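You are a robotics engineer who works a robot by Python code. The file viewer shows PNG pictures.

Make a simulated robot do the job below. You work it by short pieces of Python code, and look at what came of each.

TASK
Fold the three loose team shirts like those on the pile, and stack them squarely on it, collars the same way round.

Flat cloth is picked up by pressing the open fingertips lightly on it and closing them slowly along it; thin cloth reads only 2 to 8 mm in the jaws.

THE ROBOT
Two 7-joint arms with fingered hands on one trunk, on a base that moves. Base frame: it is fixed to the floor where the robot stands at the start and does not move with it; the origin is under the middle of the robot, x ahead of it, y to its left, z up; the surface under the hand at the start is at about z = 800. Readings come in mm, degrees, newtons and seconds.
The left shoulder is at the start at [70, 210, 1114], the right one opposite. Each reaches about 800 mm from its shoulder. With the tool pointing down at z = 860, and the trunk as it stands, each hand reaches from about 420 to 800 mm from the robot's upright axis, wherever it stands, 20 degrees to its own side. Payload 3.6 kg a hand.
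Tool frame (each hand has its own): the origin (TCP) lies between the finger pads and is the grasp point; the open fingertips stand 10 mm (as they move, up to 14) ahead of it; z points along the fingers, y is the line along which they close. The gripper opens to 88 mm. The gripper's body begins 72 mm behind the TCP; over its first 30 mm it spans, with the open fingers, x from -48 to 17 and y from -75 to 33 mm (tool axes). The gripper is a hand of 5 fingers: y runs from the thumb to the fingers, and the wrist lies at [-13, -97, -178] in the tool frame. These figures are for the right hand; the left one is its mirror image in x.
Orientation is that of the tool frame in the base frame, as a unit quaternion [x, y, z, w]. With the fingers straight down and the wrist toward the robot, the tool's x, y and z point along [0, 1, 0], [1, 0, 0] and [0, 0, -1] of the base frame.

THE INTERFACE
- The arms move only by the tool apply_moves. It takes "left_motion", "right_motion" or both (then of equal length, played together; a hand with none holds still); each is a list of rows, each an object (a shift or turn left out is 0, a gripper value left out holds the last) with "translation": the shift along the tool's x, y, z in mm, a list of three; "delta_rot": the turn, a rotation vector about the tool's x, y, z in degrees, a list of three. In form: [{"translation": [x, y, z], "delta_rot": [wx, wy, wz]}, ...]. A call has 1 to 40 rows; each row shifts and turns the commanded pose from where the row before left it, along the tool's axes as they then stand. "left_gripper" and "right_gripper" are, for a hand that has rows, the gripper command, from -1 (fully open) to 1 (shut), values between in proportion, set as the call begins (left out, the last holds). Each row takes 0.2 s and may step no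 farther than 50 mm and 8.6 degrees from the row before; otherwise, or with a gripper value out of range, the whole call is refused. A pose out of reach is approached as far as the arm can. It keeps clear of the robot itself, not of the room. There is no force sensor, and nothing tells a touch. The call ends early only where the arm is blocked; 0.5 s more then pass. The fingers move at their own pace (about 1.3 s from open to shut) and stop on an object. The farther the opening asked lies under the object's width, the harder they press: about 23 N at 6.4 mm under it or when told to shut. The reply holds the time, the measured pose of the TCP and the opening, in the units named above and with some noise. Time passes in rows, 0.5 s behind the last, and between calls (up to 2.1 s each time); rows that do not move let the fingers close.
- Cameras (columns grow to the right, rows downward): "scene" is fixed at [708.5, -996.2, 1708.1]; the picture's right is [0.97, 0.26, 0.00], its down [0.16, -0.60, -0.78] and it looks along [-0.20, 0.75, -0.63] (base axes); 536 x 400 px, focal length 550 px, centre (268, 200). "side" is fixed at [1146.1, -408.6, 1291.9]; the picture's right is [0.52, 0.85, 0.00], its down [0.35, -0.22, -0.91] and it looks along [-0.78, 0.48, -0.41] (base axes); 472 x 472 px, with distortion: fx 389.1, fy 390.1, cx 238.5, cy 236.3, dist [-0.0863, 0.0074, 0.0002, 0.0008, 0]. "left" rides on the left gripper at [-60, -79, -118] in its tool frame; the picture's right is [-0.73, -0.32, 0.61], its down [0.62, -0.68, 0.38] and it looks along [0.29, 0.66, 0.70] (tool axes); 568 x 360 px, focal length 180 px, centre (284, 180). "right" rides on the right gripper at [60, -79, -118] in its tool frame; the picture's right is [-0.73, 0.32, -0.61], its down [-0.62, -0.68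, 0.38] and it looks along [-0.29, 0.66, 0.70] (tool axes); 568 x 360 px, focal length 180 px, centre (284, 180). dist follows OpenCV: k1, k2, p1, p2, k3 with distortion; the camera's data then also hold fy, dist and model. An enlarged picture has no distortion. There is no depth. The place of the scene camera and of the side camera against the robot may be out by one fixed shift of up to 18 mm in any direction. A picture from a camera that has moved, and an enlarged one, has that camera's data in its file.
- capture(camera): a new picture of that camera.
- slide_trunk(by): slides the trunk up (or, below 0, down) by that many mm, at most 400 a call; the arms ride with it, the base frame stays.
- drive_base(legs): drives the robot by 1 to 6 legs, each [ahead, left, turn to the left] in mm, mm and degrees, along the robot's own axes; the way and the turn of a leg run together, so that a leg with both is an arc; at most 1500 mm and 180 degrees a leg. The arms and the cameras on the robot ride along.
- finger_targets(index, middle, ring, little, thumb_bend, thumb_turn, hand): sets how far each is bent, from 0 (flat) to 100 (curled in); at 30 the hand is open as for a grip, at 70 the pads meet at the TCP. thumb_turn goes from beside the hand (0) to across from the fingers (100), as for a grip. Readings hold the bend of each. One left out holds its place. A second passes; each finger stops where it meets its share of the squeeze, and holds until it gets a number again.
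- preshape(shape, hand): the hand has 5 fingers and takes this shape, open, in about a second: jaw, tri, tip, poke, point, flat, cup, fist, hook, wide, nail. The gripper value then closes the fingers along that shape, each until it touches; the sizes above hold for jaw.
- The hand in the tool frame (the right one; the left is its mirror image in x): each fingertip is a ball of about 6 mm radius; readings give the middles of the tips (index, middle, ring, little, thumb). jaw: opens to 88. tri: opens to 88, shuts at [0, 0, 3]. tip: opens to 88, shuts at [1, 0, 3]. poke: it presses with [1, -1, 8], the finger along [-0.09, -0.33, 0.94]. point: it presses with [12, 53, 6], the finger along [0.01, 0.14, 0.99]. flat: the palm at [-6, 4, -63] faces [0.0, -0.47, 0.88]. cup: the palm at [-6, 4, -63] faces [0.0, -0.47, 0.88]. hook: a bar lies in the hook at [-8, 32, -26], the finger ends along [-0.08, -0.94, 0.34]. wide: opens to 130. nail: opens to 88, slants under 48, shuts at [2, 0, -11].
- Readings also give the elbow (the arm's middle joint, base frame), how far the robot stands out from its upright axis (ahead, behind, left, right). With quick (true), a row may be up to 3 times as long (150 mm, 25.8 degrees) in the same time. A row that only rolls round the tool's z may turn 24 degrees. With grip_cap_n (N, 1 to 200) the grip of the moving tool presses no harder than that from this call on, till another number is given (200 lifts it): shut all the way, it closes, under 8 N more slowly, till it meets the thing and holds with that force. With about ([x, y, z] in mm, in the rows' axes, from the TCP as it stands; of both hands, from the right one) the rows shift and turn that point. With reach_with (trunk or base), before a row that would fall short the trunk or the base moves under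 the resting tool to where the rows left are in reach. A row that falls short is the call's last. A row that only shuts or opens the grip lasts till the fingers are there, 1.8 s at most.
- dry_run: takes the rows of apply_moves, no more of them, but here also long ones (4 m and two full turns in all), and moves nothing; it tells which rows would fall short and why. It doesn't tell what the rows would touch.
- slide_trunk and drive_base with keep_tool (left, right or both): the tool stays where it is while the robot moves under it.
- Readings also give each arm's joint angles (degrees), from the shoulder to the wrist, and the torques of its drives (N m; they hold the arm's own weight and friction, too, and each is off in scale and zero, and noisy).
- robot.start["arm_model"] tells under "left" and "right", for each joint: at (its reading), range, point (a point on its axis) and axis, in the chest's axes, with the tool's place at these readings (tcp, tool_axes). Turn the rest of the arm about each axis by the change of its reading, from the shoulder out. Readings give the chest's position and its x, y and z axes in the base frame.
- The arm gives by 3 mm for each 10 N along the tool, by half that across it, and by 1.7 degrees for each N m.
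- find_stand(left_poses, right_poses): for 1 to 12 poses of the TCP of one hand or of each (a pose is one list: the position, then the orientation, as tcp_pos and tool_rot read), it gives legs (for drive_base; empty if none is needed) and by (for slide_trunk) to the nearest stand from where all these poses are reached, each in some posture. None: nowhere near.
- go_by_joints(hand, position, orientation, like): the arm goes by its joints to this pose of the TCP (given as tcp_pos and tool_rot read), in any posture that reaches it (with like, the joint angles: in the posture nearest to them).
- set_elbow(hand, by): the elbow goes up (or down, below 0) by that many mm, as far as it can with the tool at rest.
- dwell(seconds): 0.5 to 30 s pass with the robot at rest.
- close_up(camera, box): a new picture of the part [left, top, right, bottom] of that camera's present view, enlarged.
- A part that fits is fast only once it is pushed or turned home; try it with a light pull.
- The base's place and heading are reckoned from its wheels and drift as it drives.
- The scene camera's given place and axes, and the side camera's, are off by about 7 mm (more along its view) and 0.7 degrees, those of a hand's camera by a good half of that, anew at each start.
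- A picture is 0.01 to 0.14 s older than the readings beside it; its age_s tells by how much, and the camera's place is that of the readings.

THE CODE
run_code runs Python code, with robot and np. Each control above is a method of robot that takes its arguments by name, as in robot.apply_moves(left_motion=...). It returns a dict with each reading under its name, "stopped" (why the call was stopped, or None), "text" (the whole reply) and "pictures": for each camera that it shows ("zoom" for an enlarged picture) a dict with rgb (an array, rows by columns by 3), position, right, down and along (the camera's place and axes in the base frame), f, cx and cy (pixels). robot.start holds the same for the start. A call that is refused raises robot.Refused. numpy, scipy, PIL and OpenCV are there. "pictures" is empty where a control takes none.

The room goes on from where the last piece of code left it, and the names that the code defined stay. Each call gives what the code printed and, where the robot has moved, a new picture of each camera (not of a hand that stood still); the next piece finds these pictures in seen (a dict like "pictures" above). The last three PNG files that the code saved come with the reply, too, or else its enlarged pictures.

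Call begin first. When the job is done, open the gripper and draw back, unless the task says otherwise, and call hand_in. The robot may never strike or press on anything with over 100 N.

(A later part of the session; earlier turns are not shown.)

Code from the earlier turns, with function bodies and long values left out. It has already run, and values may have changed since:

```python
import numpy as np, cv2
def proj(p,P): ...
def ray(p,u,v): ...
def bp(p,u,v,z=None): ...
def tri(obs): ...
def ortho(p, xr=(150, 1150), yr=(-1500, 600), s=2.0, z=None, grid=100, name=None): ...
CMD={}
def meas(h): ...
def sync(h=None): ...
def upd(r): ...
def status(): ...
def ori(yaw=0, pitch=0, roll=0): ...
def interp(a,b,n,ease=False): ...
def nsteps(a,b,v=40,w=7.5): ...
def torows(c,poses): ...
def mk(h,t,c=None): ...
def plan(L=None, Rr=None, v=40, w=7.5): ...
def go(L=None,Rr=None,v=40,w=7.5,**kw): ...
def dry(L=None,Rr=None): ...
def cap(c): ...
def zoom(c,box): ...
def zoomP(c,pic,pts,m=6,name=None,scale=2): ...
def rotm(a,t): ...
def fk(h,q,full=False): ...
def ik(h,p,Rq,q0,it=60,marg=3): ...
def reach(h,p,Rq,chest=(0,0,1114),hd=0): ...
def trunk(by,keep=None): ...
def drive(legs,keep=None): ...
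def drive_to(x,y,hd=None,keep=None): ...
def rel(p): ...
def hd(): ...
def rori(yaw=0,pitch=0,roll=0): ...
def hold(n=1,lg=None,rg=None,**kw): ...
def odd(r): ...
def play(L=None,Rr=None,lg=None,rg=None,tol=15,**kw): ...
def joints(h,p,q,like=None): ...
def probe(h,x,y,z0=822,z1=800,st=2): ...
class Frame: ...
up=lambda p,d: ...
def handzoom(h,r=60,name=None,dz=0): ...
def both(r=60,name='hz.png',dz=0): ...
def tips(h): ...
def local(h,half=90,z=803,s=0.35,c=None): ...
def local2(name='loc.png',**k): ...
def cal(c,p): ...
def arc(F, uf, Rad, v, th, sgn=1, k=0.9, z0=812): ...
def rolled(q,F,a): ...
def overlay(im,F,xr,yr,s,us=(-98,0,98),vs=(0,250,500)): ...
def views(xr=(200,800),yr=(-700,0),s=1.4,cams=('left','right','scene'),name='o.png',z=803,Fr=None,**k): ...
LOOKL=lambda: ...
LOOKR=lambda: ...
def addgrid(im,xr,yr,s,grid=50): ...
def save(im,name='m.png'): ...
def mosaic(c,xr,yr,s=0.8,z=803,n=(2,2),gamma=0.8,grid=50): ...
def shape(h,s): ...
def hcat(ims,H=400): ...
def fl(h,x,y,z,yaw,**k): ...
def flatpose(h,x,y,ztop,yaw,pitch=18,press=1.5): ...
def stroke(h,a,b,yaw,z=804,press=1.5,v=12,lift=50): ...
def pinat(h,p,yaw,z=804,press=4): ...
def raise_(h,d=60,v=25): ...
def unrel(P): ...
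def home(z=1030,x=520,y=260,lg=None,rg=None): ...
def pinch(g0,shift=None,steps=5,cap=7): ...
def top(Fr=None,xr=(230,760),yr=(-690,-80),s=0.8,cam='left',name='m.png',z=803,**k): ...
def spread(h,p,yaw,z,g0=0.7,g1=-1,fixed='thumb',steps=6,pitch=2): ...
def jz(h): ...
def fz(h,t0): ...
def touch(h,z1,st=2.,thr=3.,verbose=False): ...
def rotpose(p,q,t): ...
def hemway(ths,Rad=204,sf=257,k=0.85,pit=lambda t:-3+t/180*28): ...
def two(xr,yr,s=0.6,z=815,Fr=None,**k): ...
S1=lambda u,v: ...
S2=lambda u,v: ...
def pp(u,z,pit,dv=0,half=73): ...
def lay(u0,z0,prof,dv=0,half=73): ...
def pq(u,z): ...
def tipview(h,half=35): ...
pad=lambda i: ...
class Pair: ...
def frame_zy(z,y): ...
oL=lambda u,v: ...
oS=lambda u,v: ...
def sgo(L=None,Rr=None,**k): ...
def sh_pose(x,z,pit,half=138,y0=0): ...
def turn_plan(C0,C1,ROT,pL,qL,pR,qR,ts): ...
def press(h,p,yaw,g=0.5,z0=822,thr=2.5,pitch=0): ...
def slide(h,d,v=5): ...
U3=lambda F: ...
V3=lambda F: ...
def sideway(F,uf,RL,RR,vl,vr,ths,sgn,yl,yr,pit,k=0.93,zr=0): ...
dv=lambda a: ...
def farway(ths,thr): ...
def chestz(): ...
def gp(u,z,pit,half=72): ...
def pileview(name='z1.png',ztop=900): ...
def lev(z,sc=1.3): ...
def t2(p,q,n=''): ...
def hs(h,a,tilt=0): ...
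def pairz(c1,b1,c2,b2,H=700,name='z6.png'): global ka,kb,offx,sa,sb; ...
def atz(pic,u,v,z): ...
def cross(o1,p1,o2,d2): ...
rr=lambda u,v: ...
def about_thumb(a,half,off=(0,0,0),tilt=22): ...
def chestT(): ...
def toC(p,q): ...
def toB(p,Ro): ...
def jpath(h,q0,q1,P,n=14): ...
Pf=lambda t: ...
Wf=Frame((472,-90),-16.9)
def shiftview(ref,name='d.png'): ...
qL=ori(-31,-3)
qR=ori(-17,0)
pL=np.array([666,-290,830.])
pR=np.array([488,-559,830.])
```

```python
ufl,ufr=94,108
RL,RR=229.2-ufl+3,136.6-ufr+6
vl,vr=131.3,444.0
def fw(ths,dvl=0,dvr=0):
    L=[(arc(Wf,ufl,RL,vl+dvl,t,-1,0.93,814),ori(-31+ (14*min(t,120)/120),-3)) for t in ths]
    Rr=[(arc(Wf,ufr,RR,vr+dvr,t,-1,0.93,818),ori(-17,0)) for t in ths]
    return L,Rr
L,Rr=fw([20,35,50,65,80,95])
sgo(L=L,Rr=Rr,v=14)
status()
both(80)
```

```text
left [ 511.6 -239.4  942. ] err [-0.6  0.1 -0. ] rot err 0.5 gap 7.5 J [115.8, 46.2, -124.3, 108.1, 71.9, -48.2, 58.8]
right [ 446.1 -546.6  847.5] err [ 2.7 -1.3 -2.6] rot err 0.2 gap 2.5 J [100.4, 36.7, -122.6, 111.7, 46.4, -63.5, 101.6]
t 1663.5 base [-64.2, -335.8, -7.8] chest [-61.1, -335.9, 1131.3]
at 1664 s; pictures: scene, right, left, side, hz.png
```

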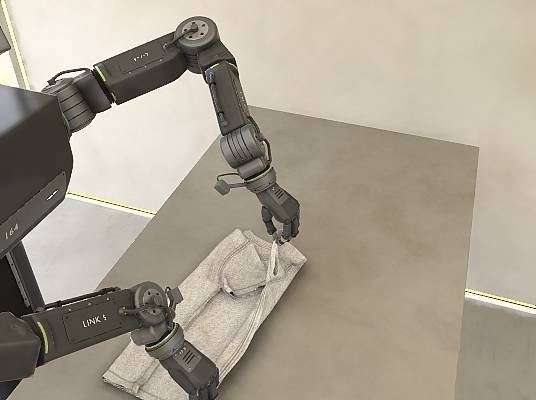

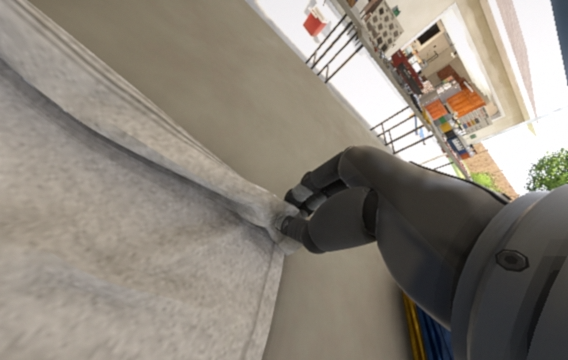

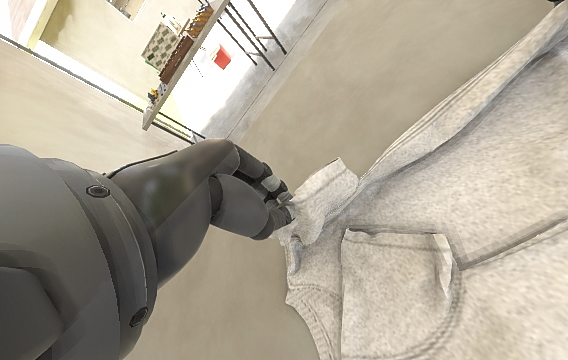

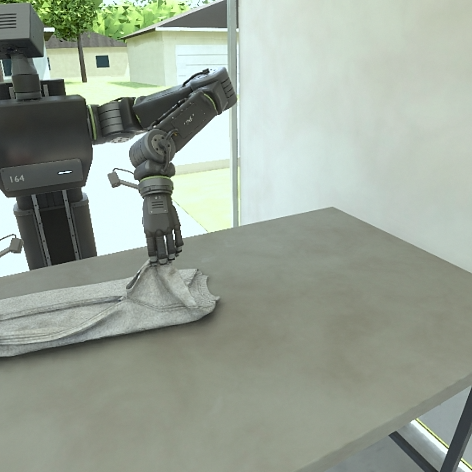

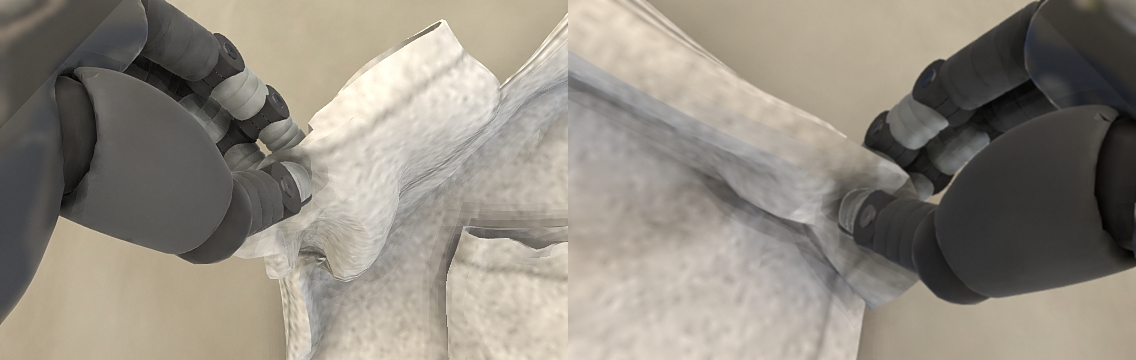

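```python
drive([[-90,0,0]],keep='both')
L,Rr=fw([110,125,140,155])
sgo(L=L,Rr=Rr,v=14)
status()
views((250,650),(-680,-30),s=0.9,cams=('scene','side'),z=808,Fr=Wf,us=(-100,0,100),vs=(0,250,487))
```

```text
left [ 401.4 -207.5  869. ] err [-2.5 -1.   0.7] rot err 0.3 gap 7.5 J [105.0, 50.0, -124.3, 112.0, 55.2, -47.9, 70.1]
right [ 415.3 -537.1  833.7] err [-1.   0.   2.1] rot err 0.1 gap 2.5 J [95.6, 30.7, -120.3, 95.0, 50.0, -57.0, 93.7]
t 1670.5 base [-152.9, -322.7, -8.4] chest [-148.4, -322.2, 1134.1]
at 1670 s; pictures: scene, right, left, side, o.png
```

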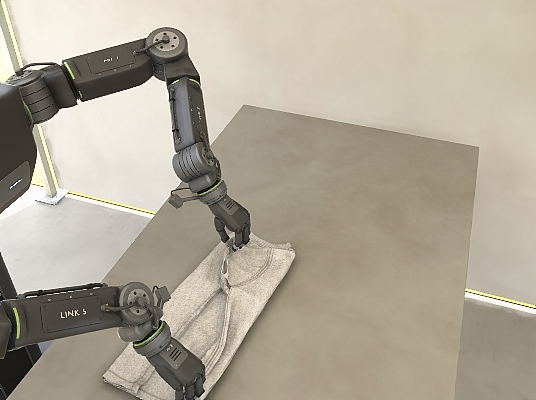

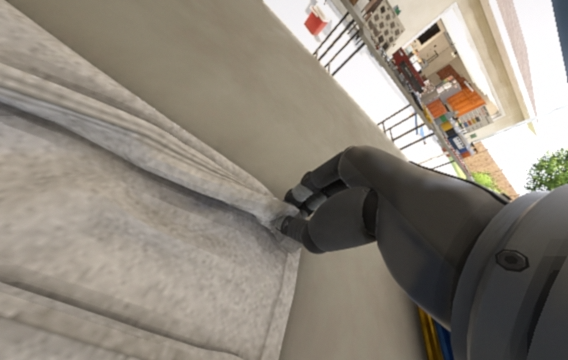

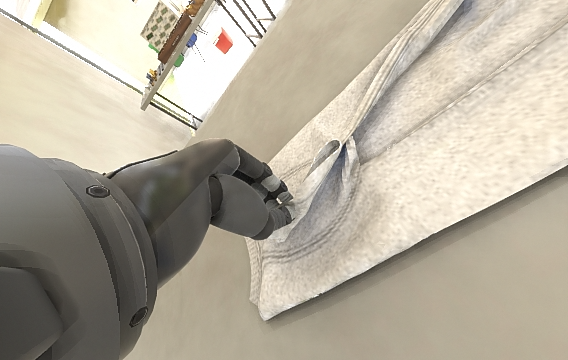

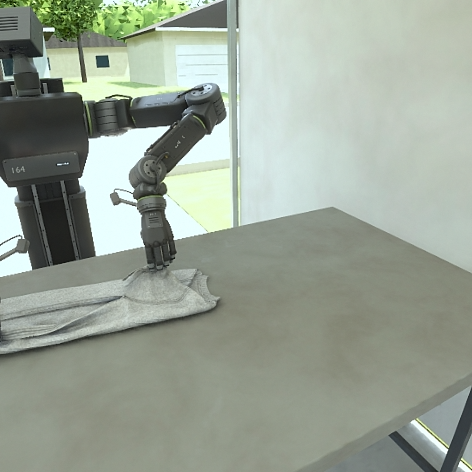

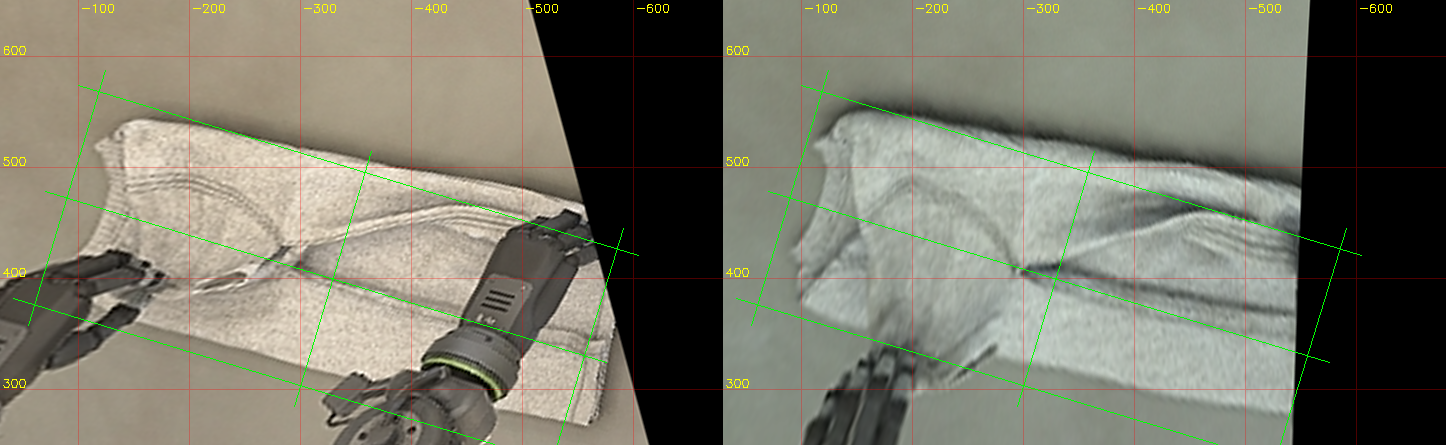

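```python
sgo(L=[(Wf.p(-36,vl,850),ori(-17,0)),(Wf.p(-39,vl,838),ori(-17,5))],Rr=[(Wf.p(70,vr+1,834),ori(-17,10)),(Wf.p(63,vr+2,828),ori(-17,22))],v=8)
status()
views((250,650),(-680,-30),s=0.9,cams=('scene','side'),z=808,Fr=Wf,us=(-100,0,100),vs=(0,250,487))
```

```text
left [ 394.7 -205.   837.2] err [-1.8 -0.7 -0.8] rot err 0.2 gap 7.5 J [96.5, 53.6, -122.5, 116.2, 33.2, -47.7, 82.8]
right [ 402.9 -533.7  827.8] err [ 0.3  1.4 -0.2] rot err 0.2 gap 2.4 J [90.0, 31.9, -123.7, 107.1, 14.7, -72.1, 117.2]
t 1671.9 base [-152.9, -322.7, -8.4] chest [-148.7, -322.1, 1133.8]
at 1672 s; pictures: scene, right, left, side, o.png
```

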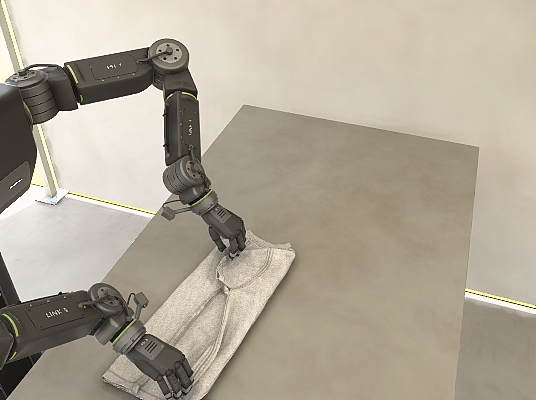

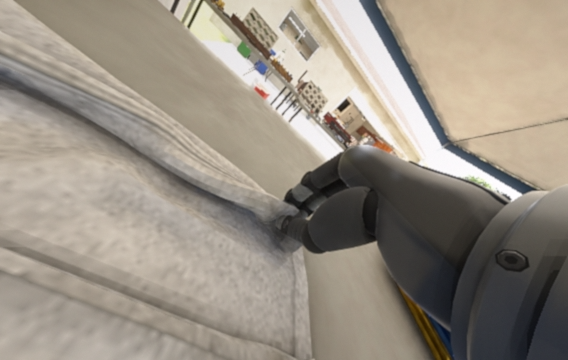

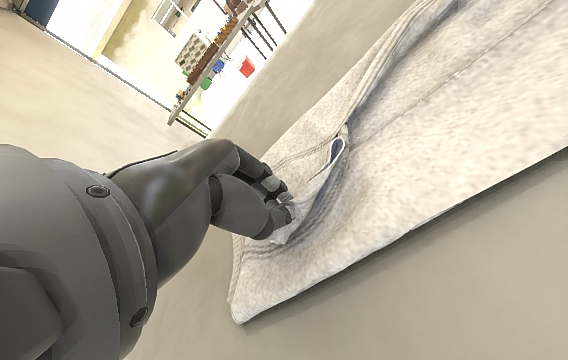

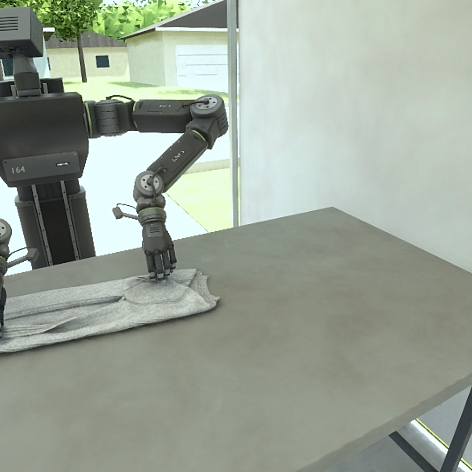

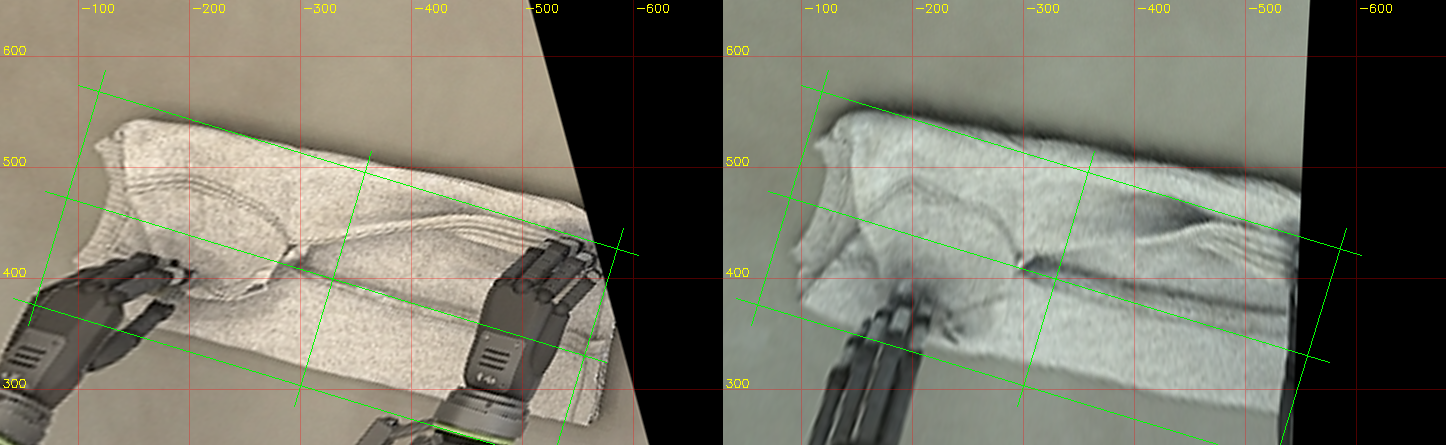

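```python
hold(4,lg=0.35,rg=0.35)
sgo(L=[(Wf.p(-55,vl,838),ori(-17,0)),(Wf.p(-88,vl,838),ori(-17,0))],Rr=[(Wf.p(45,vr,827),ori(-17,5)),(Wf.p(0,vr-2,827),ori(-17,0))],v=8)
status()
views((250,650),(-680,-30),s=0.9,cams=('scene','side'),z=808,Fr=Wf,us=(-100,0,100),vs=(0,250,487))
```

```text
left [ 348.6 -190.7  837.6] err [-1.  -0.7 -0.4] rot err 0.1 gap 29.4 J [97.7, 58.9, -123.0, 124.2, 37.3, -51.9, 79.5]
right [ 344.4 -513.1  826.4] err [ 0.9 -0.2 -0.6] rot err 0.2 gap 27.7 J [96.4, 33.6, -122.3, 112.2, 42.7, -66.1, 106.6]
t 1676.2 base [-152.9, -322.7, -8.4] chest [-150.0, -322.4, 1133.8]
at 1676 s; pictures: scene, right, left, side, o.png
```

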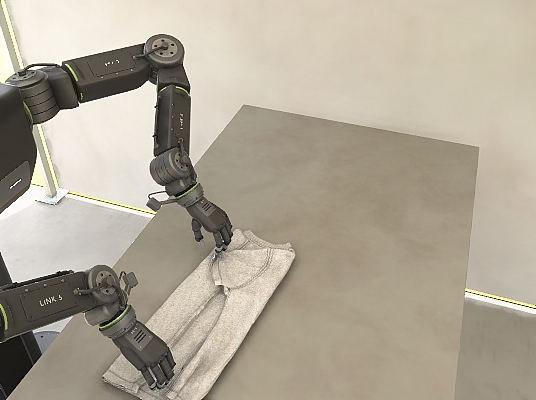

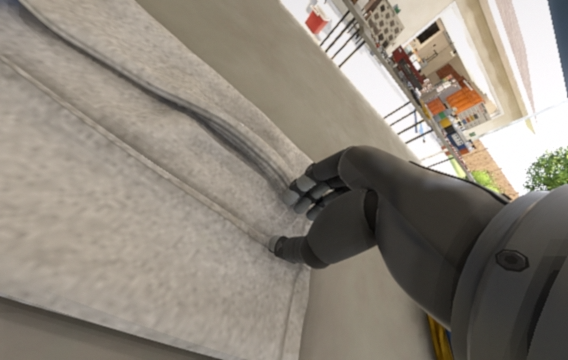

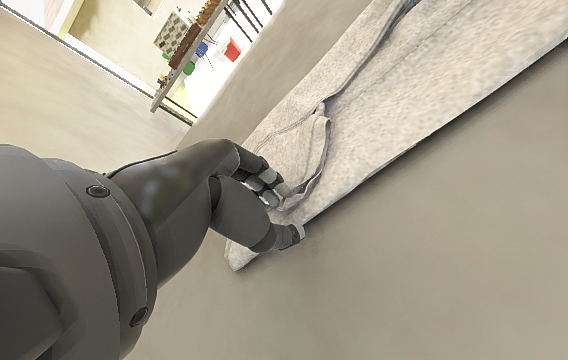

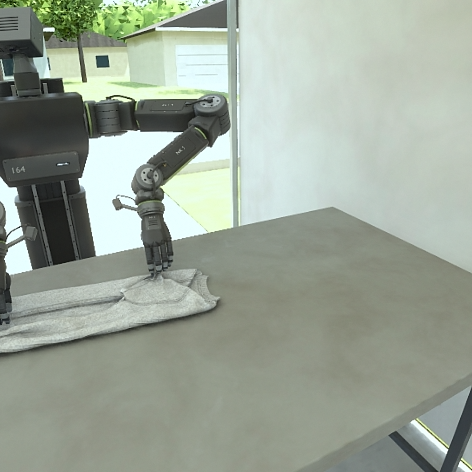

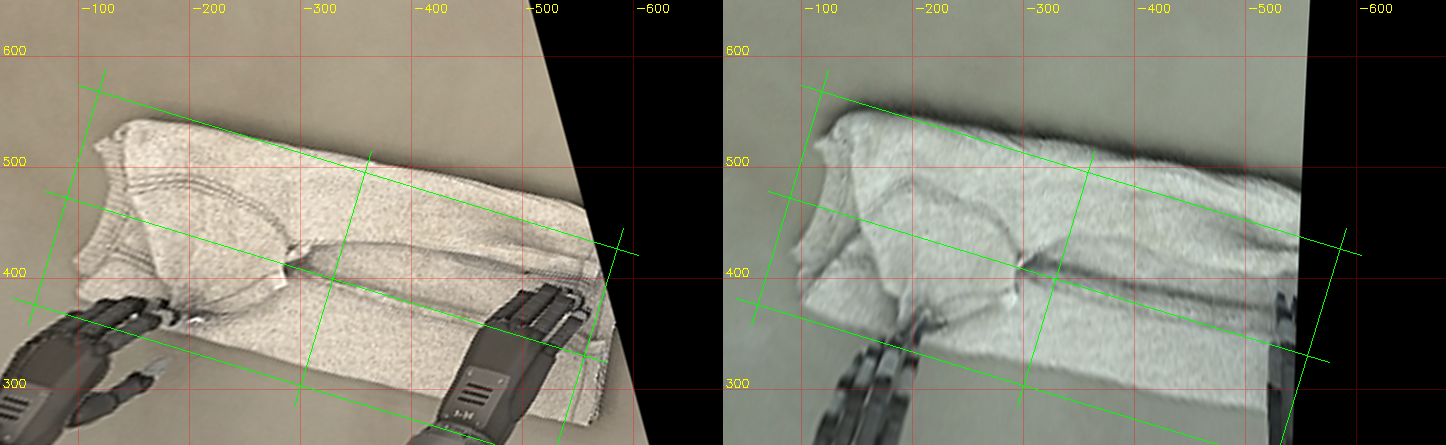

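```python
sgo(L=[Wf.p(-112,vl,840),Wf.p(-122,vl,900)],Rr=[Wf.p(-10,vr-2,832),Wf.p(-15,vr-2,900)],v=10)
trunk(1170-chestz())
home(z=1040,x=500,y=260)
status()
two((180,620),(-680,-20),s=0.7,z=812,Fr=Wf,us=(-100,0,100),vs=(0,250,487))
import shutil; shutil.copy('m.png','m1.png')
```

```text
left [ 380.1 -138.7 1038.1] err [ 0.4 -0.2 -1.9] rot err 0.4 gap 29.4 J [119.2, 67.5, -114.2, 122.1, 69.6, -65.4, 59.8]
right [ 301.1 -653.5 1045.7] err [-2.7 -0.5  5.7] rot err 0.2 gap 27.7 J [124.0, 68.1, -118.3, 123.2, 70.2, -65.1, 60.1]
t 1682.4 base [-152.9, -322.7, -8.4] chest [-149.6, -322.8, 1169.7]
at 1682 s; pictures: scene, right, left, side, m.png, m1.png
```

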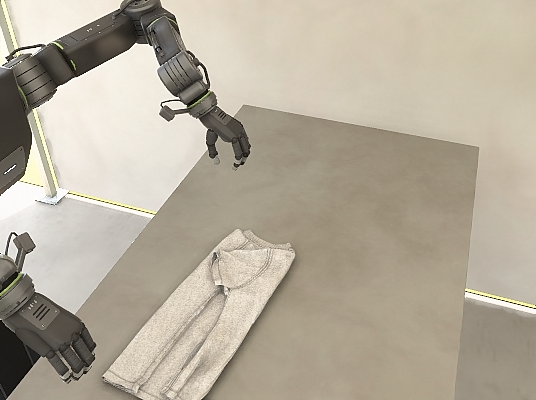

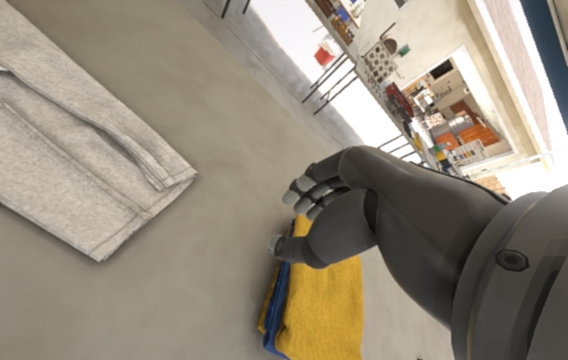

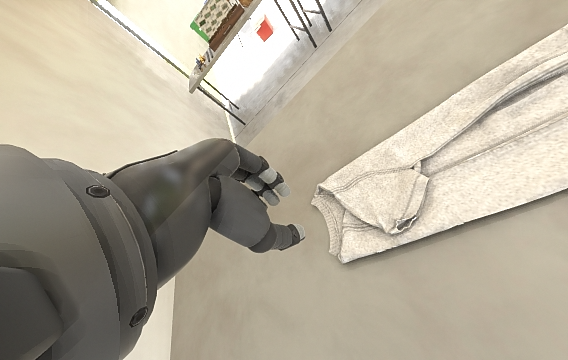

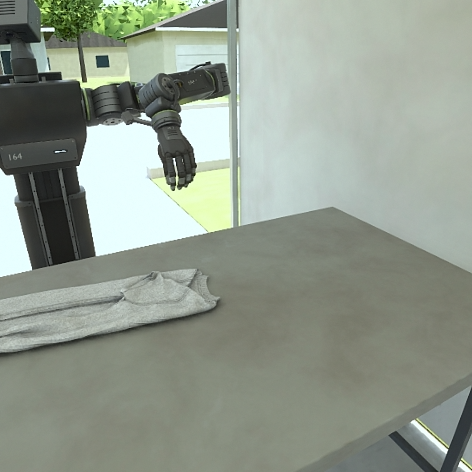

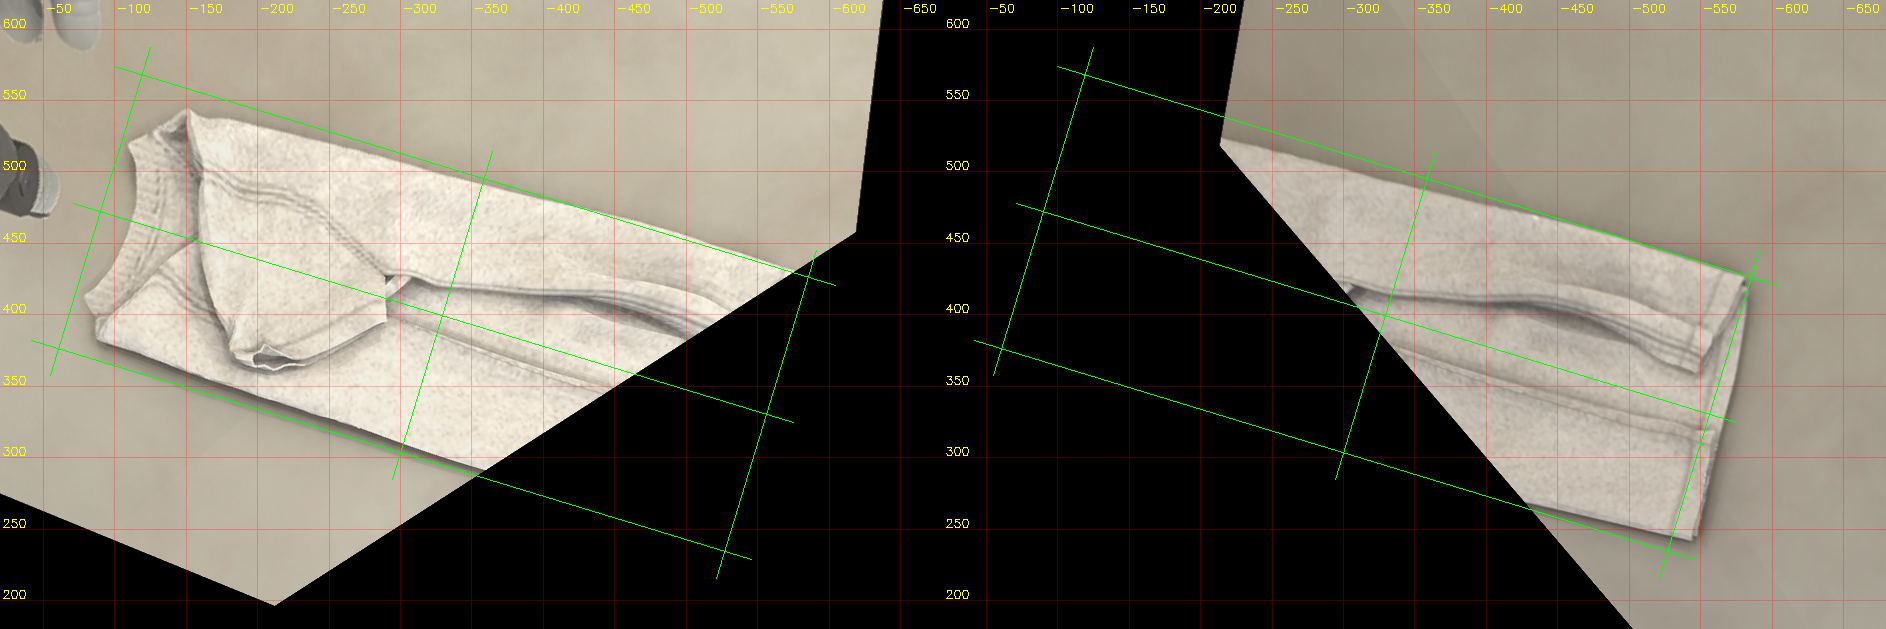

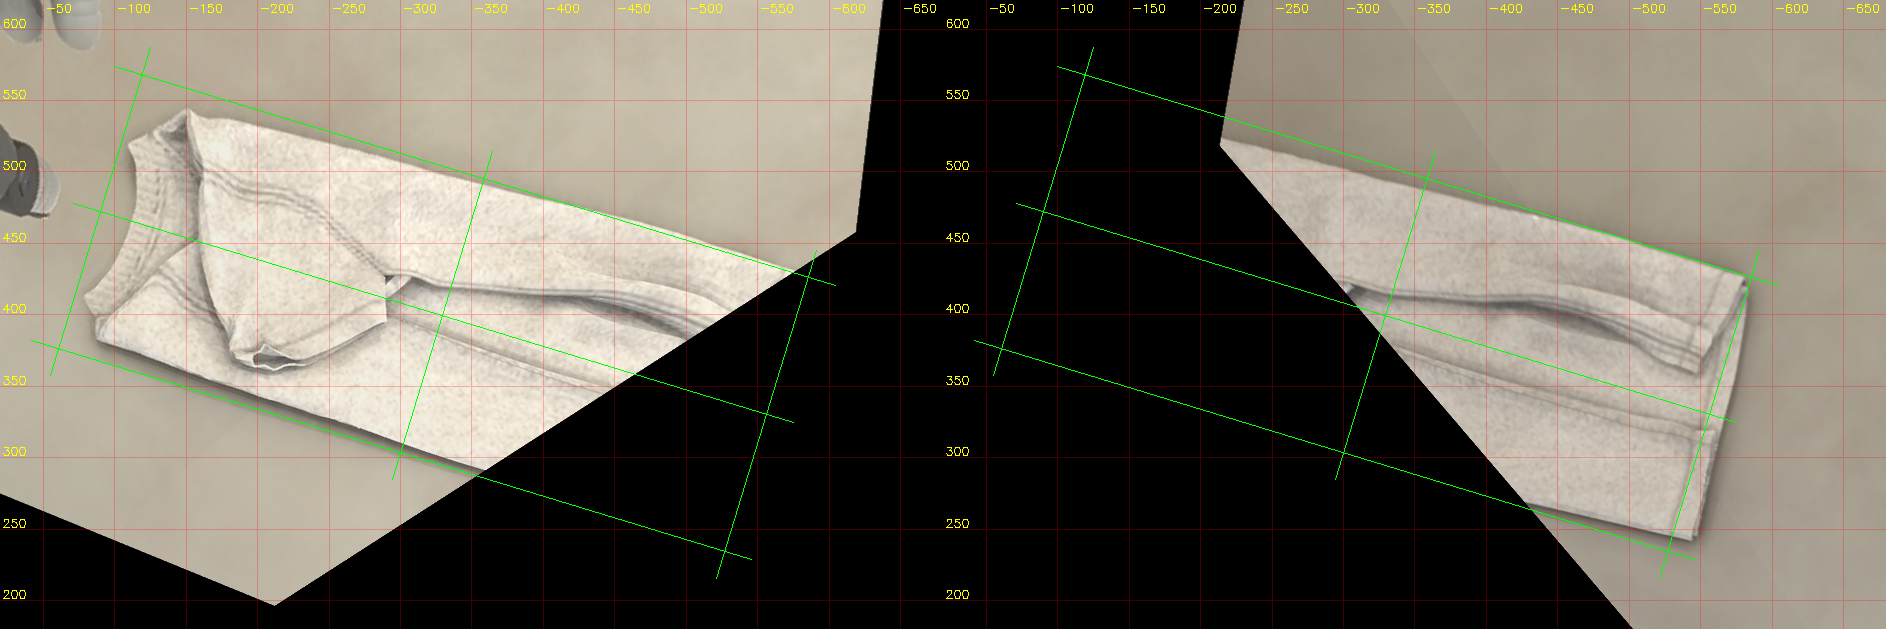

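```python
a=zoomP('side',cap('side'),[Wf.p(u,v,z) for u in(-100,100) for v in(0,300) for z in (800,850)],m=2)
b=zoomP('scene',cap('scene'),[Wf.p(u,v,z) for u in(-100,100) for v in(0,300) for z in (800,850)],m=2)
c=zoomP('left',cap('left'),[Wf.p(u,v,z) for u in(-100,100) for v in(0,300) for z in (800,850)],m=2)
save(hcat([a['rgb'],b['rgb'],c['rgb']],480),'z1.png')
```

```text
at 1682 s; pictures: z1.png
```

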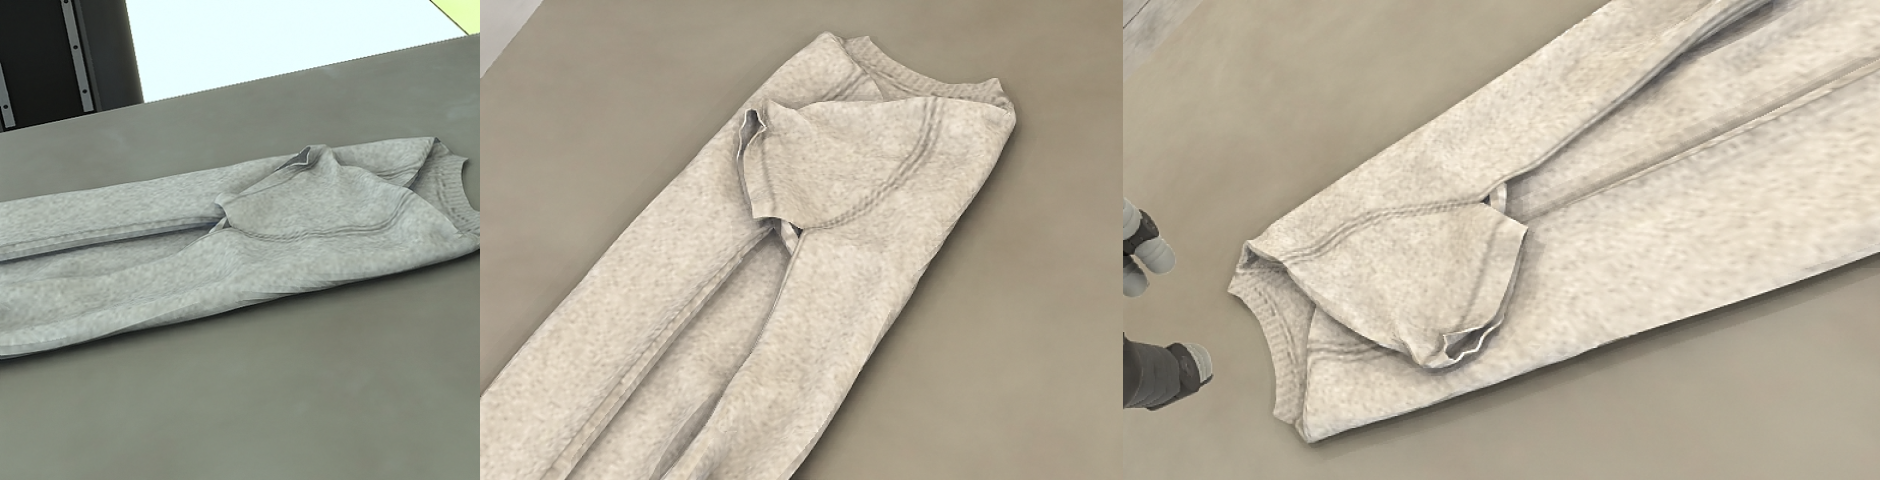

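```python
sgo(L=[(Wf.p(-25,148,900),ori(-17,0)),Wf.p(-25,148,833)],lg=0.9,grip_cap_n=200)
sgo(L=[Wf.p(-60,150,830),Wf.p(-100,152,828),Wf.p(-112,152,880)],v=7)
home(z=1040,x=500,y=260)
a=zoomP('side',cap('side'),[Wf.p(u,v,z) for u in(-100,100) for v in(0,300) for z in (800,850)],m=2)
b=zoomP('scene',cap('scene'),[Wf.p(u,v,z) for u in(-100,100) for v in(0,300) for z in (800,850)],m=2)
c=zoomP('left',cap('left'),[Wf.p(u,v,z) for u in(-100,100) for v in(0,300) for z in (800,850)],m=2)
save(hcat([a['rgb'],b['rgb'],c['rgb']],480),'z1.png')
two((180,620),(-680,-20),s=0.7,z=812,Fr=Wf,us=(-100,0,100),vs=(0,250,487))
```

```text
at 1690 s; pictures: scene, left, side, z1.png, m.png
```

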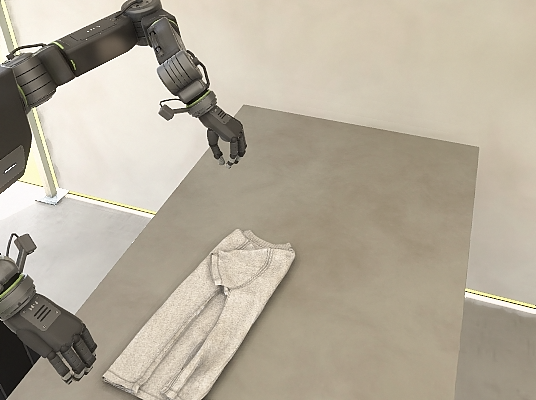

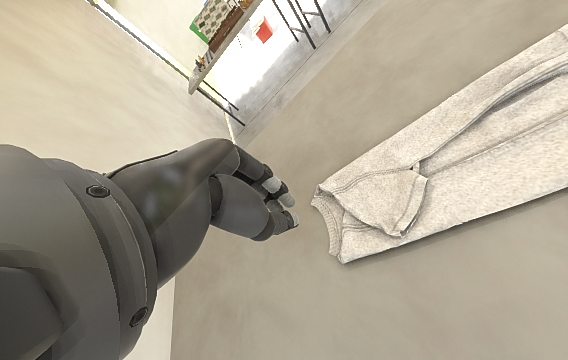

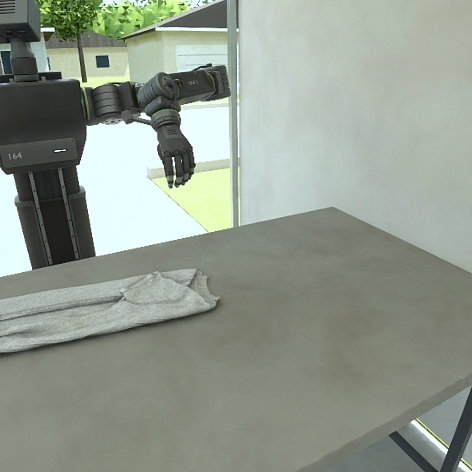

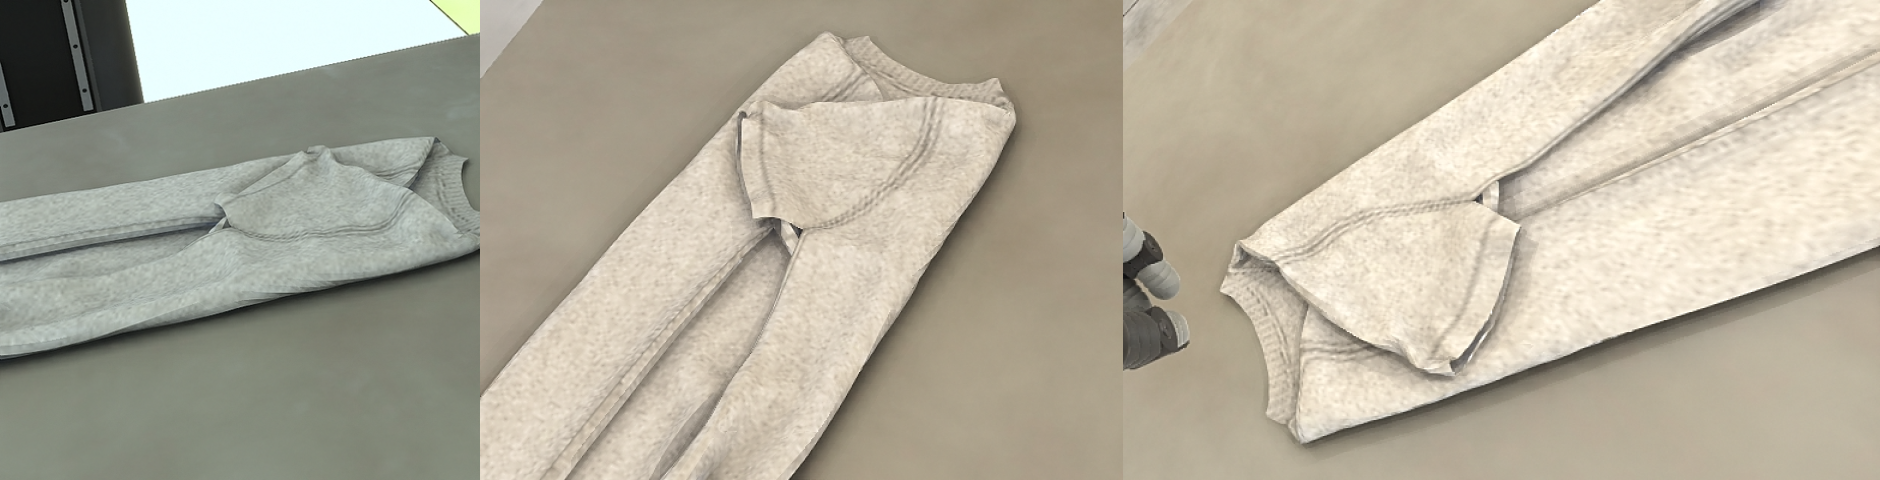

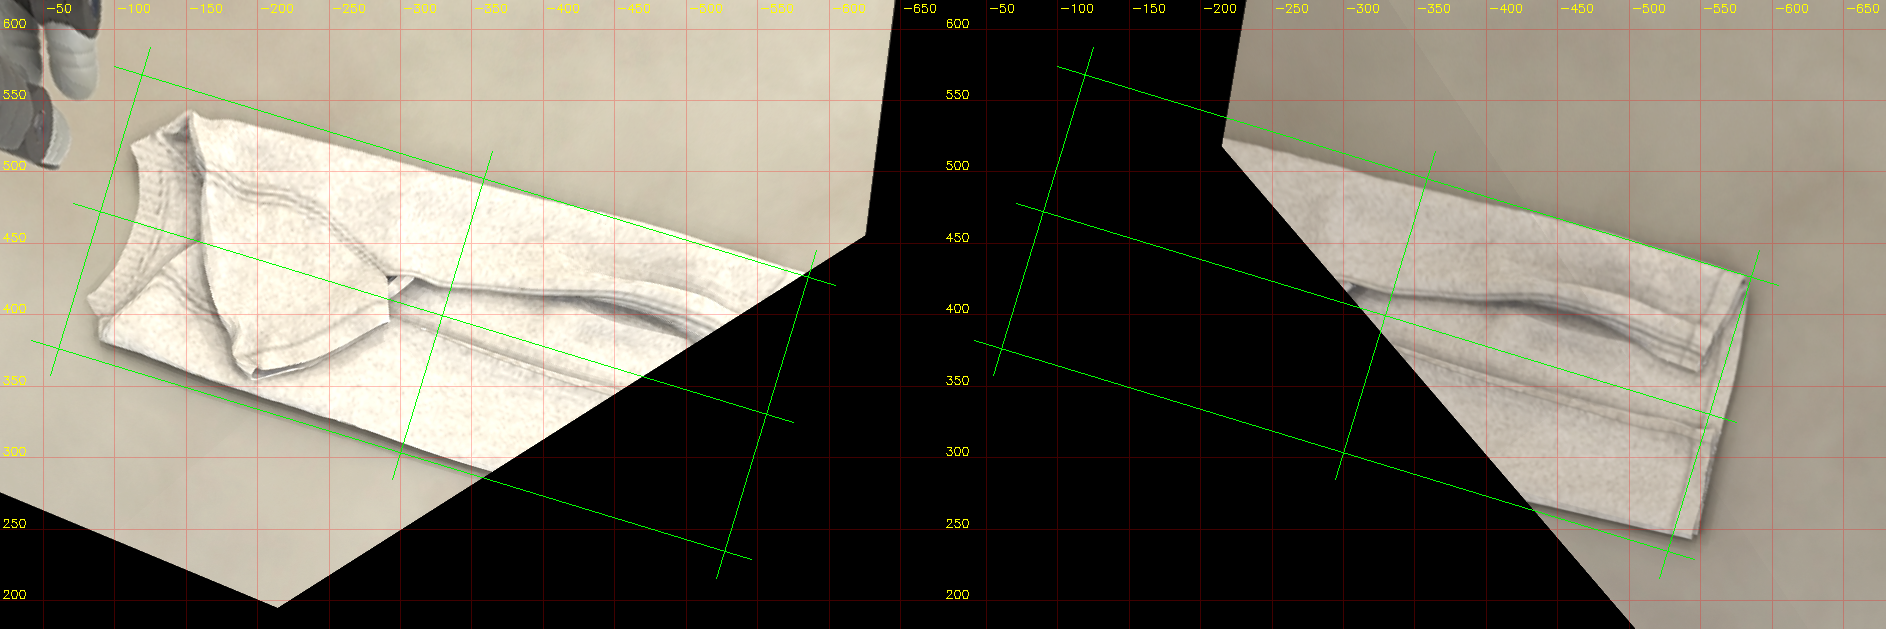

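```python
drive_to(-80,-362)
trunk(1165-chestz())
status()
two((180,620),(-680,-20),s=0.7,z=812,Fr=Wf,us=(-100,0,100),vs=(0,250,487))
```

```text
left [ 453.9 -178.4 1035.6] err [0. 0. 0.] rot err 0.0 gap 4.4 J [115.8, 67.9, -110.4, 122.6, 68.2, -66.9, 60.0]
right [ 375.7 -692.4 1037.8] err [0. 0. 0.] rot err 0.0 gap 27.7 J [123.1, 67.9, -118.4, 123.3, 69.3, -64.6, 60.7]
t 1693.1 base [-76.7, -359.3, -8.1] chest [-75.9, -362.7, 1168.3]
at 1693 s; pictures: scene, right, left, side, m.png
```

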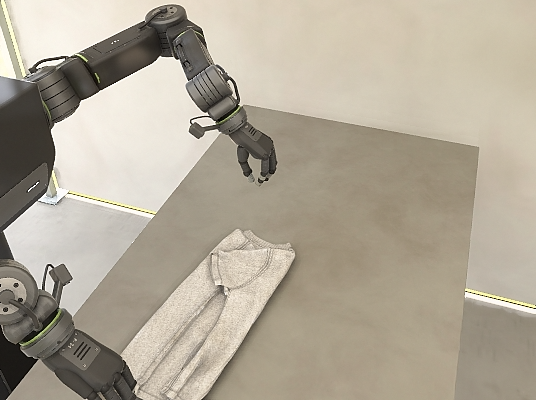

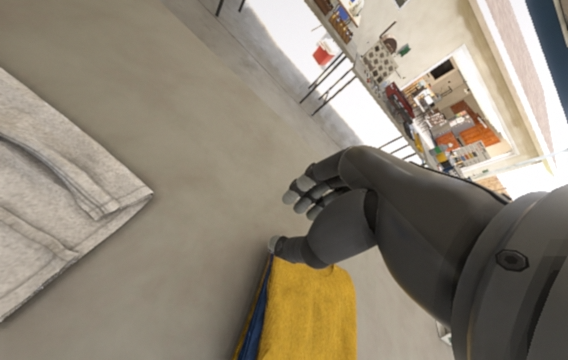

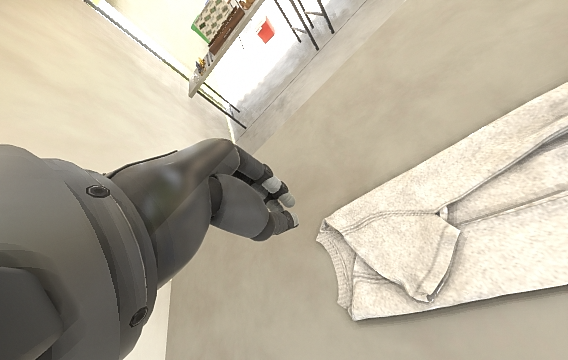

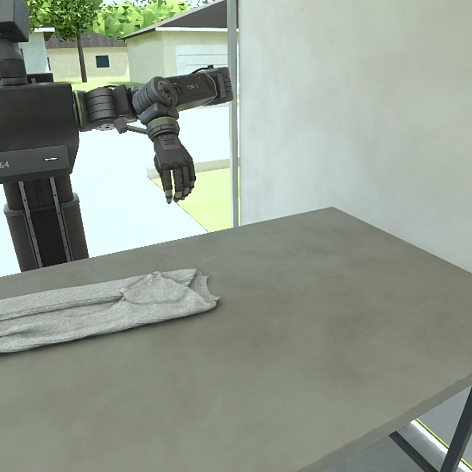

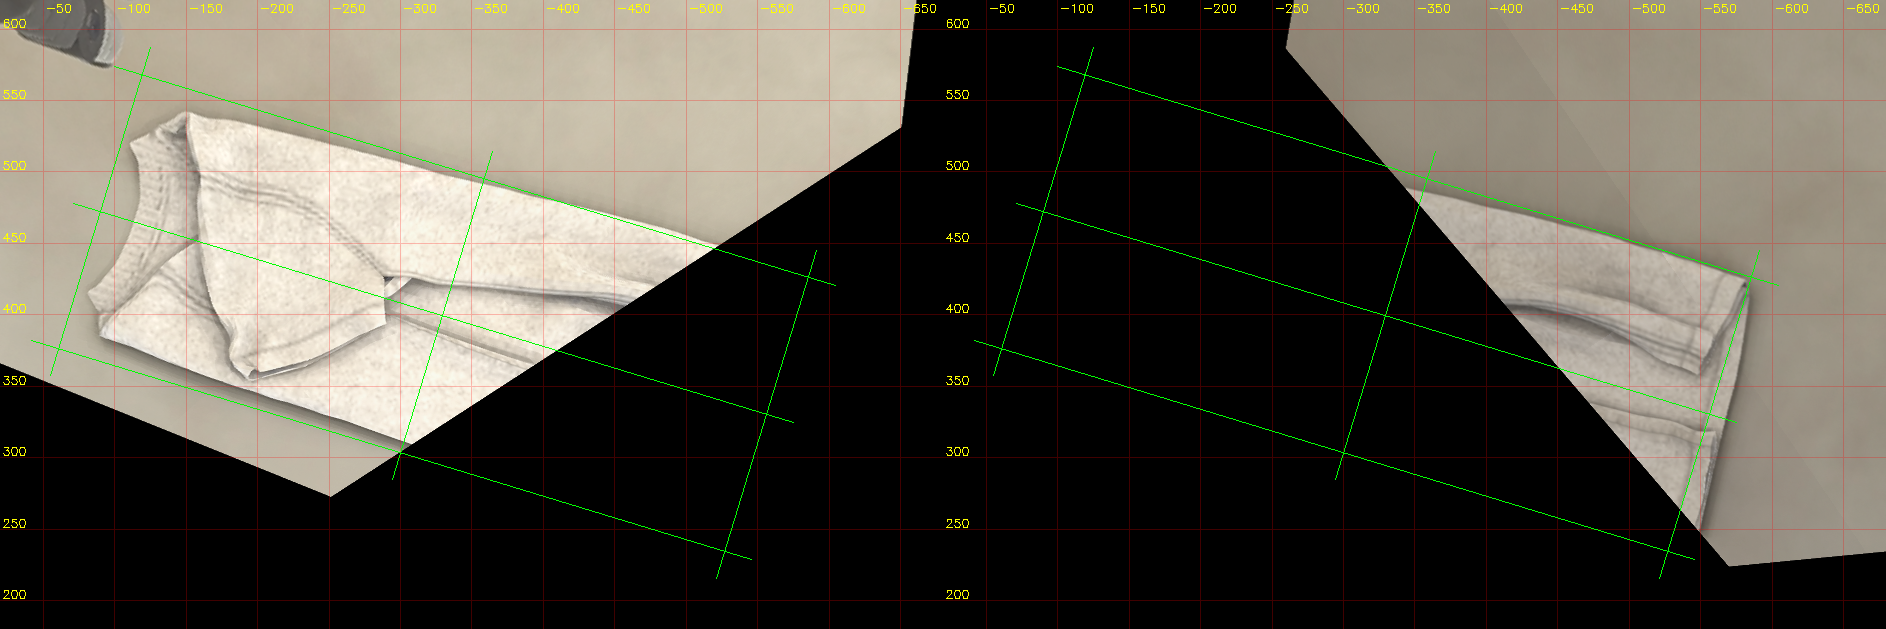

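```python
C0=Wf.p(0,248,0); C1=np.array([447,-425,0.])
ROT=97
yl,yr=-103,-56
pL=Wf.p(-3,117,822); pR=Wf.p(12,385,816)
ts=np.linspace(0,1,11)
L,Rr=turn_plan(C0,C1,ROT,pL,ori(yl),pR,ori(yr),ts)
L=[(up(pL,120),ori(-50)),(up(pL,60),ori(yl))]+L; Rr=[(up(pR,120),ori(-30)),(up(pR,60),ori(yr))]+Rr
print(dry(L,Rr)['text'][:900])
print(L[-1][0],Rr[-1][0])
```

```text
every row is in reach
left fingertips at the last pose, as now bent (base frame): [[325.0, -410.0, 818.0], [326.0, -396.0, 818.0], [328.0, -382.0, 821.0], [331.0, -369.0, 831.0], [308.0, -403.0, 819.0]]
right fingertips at the last pose, as now bent (base frame): [[597.0, -419.0, 813.0], [607.0, -430.0, 813.0], [616.0, -440.0, 816.0], [625.0, -449.0, 826.0], [569.0, -450.0, 813.0]]
[ 317.43489097 -405.43261584  822.        ] [ 584.02312689 -436.73297482  816.        ]
at 1693 s; pictures: scene, side
```

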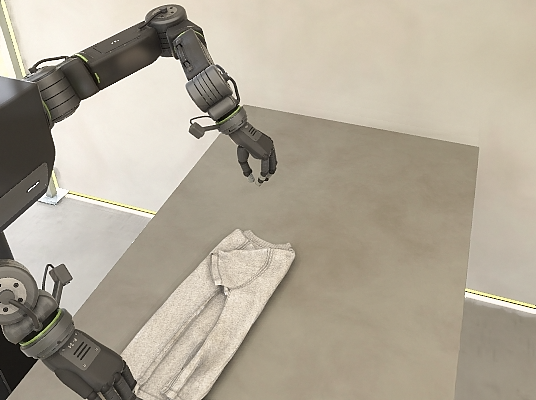

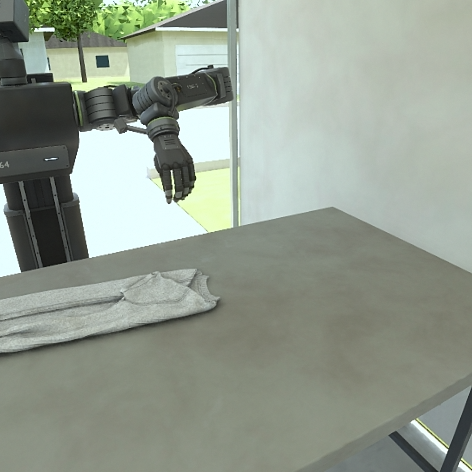

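```python
sgo(L=[(up(pL,120),ori(-50)),(up(pL,70),ori(yl))],Rr=[(up(pR,120),ori(-30)),(up(pR,70),ori(yr))],lg=-0.6,rg=-0.8,grip_cap_n=200)
zl=press('left',pL[:2],yl,g=-0.6,z0=836,thr=4)
zr=press('right',pR[:2],yr,g=-0.8,z0=828,thr=4)
status(); both(90)
```

```text
left touch [(832, 0.7), (830, 0.6), (828, -0.1), (826, 0.1), (824, -0.8), (822, 0.4), (820, -0.3), (818, 1.1), (816, 1.0), (814, 3.2), (812, 4.8)]
right touch [(824, 0.5), (822, -0.5), (820, -0.4), (818, 0.2), (816, 0.6), (814, 2.6), (812, 2.8), (810, 8.0)]
left [ 434.6 -200.8  813.8] err [-0.5  0.3  1.8] rot err 0.3 gap 48.8 J [79.6, 54.0, -107.5, 84.3, 128.1, -52.9, -85.8]
right [ 372.2 -461.6  812.3] err [0.6 0.3 2.3] rot err 0.5 gap 79.6 J [98.5, -1.6, -133.9, 99.1, 71.3, -78.0, 154.7]
t 1712.4 base [-76.7, -359.3, -8.1] chest [-76.6, -361.5, 1168.6]
at 1712 s; pictures: scene, right, left, side, hz.png
```

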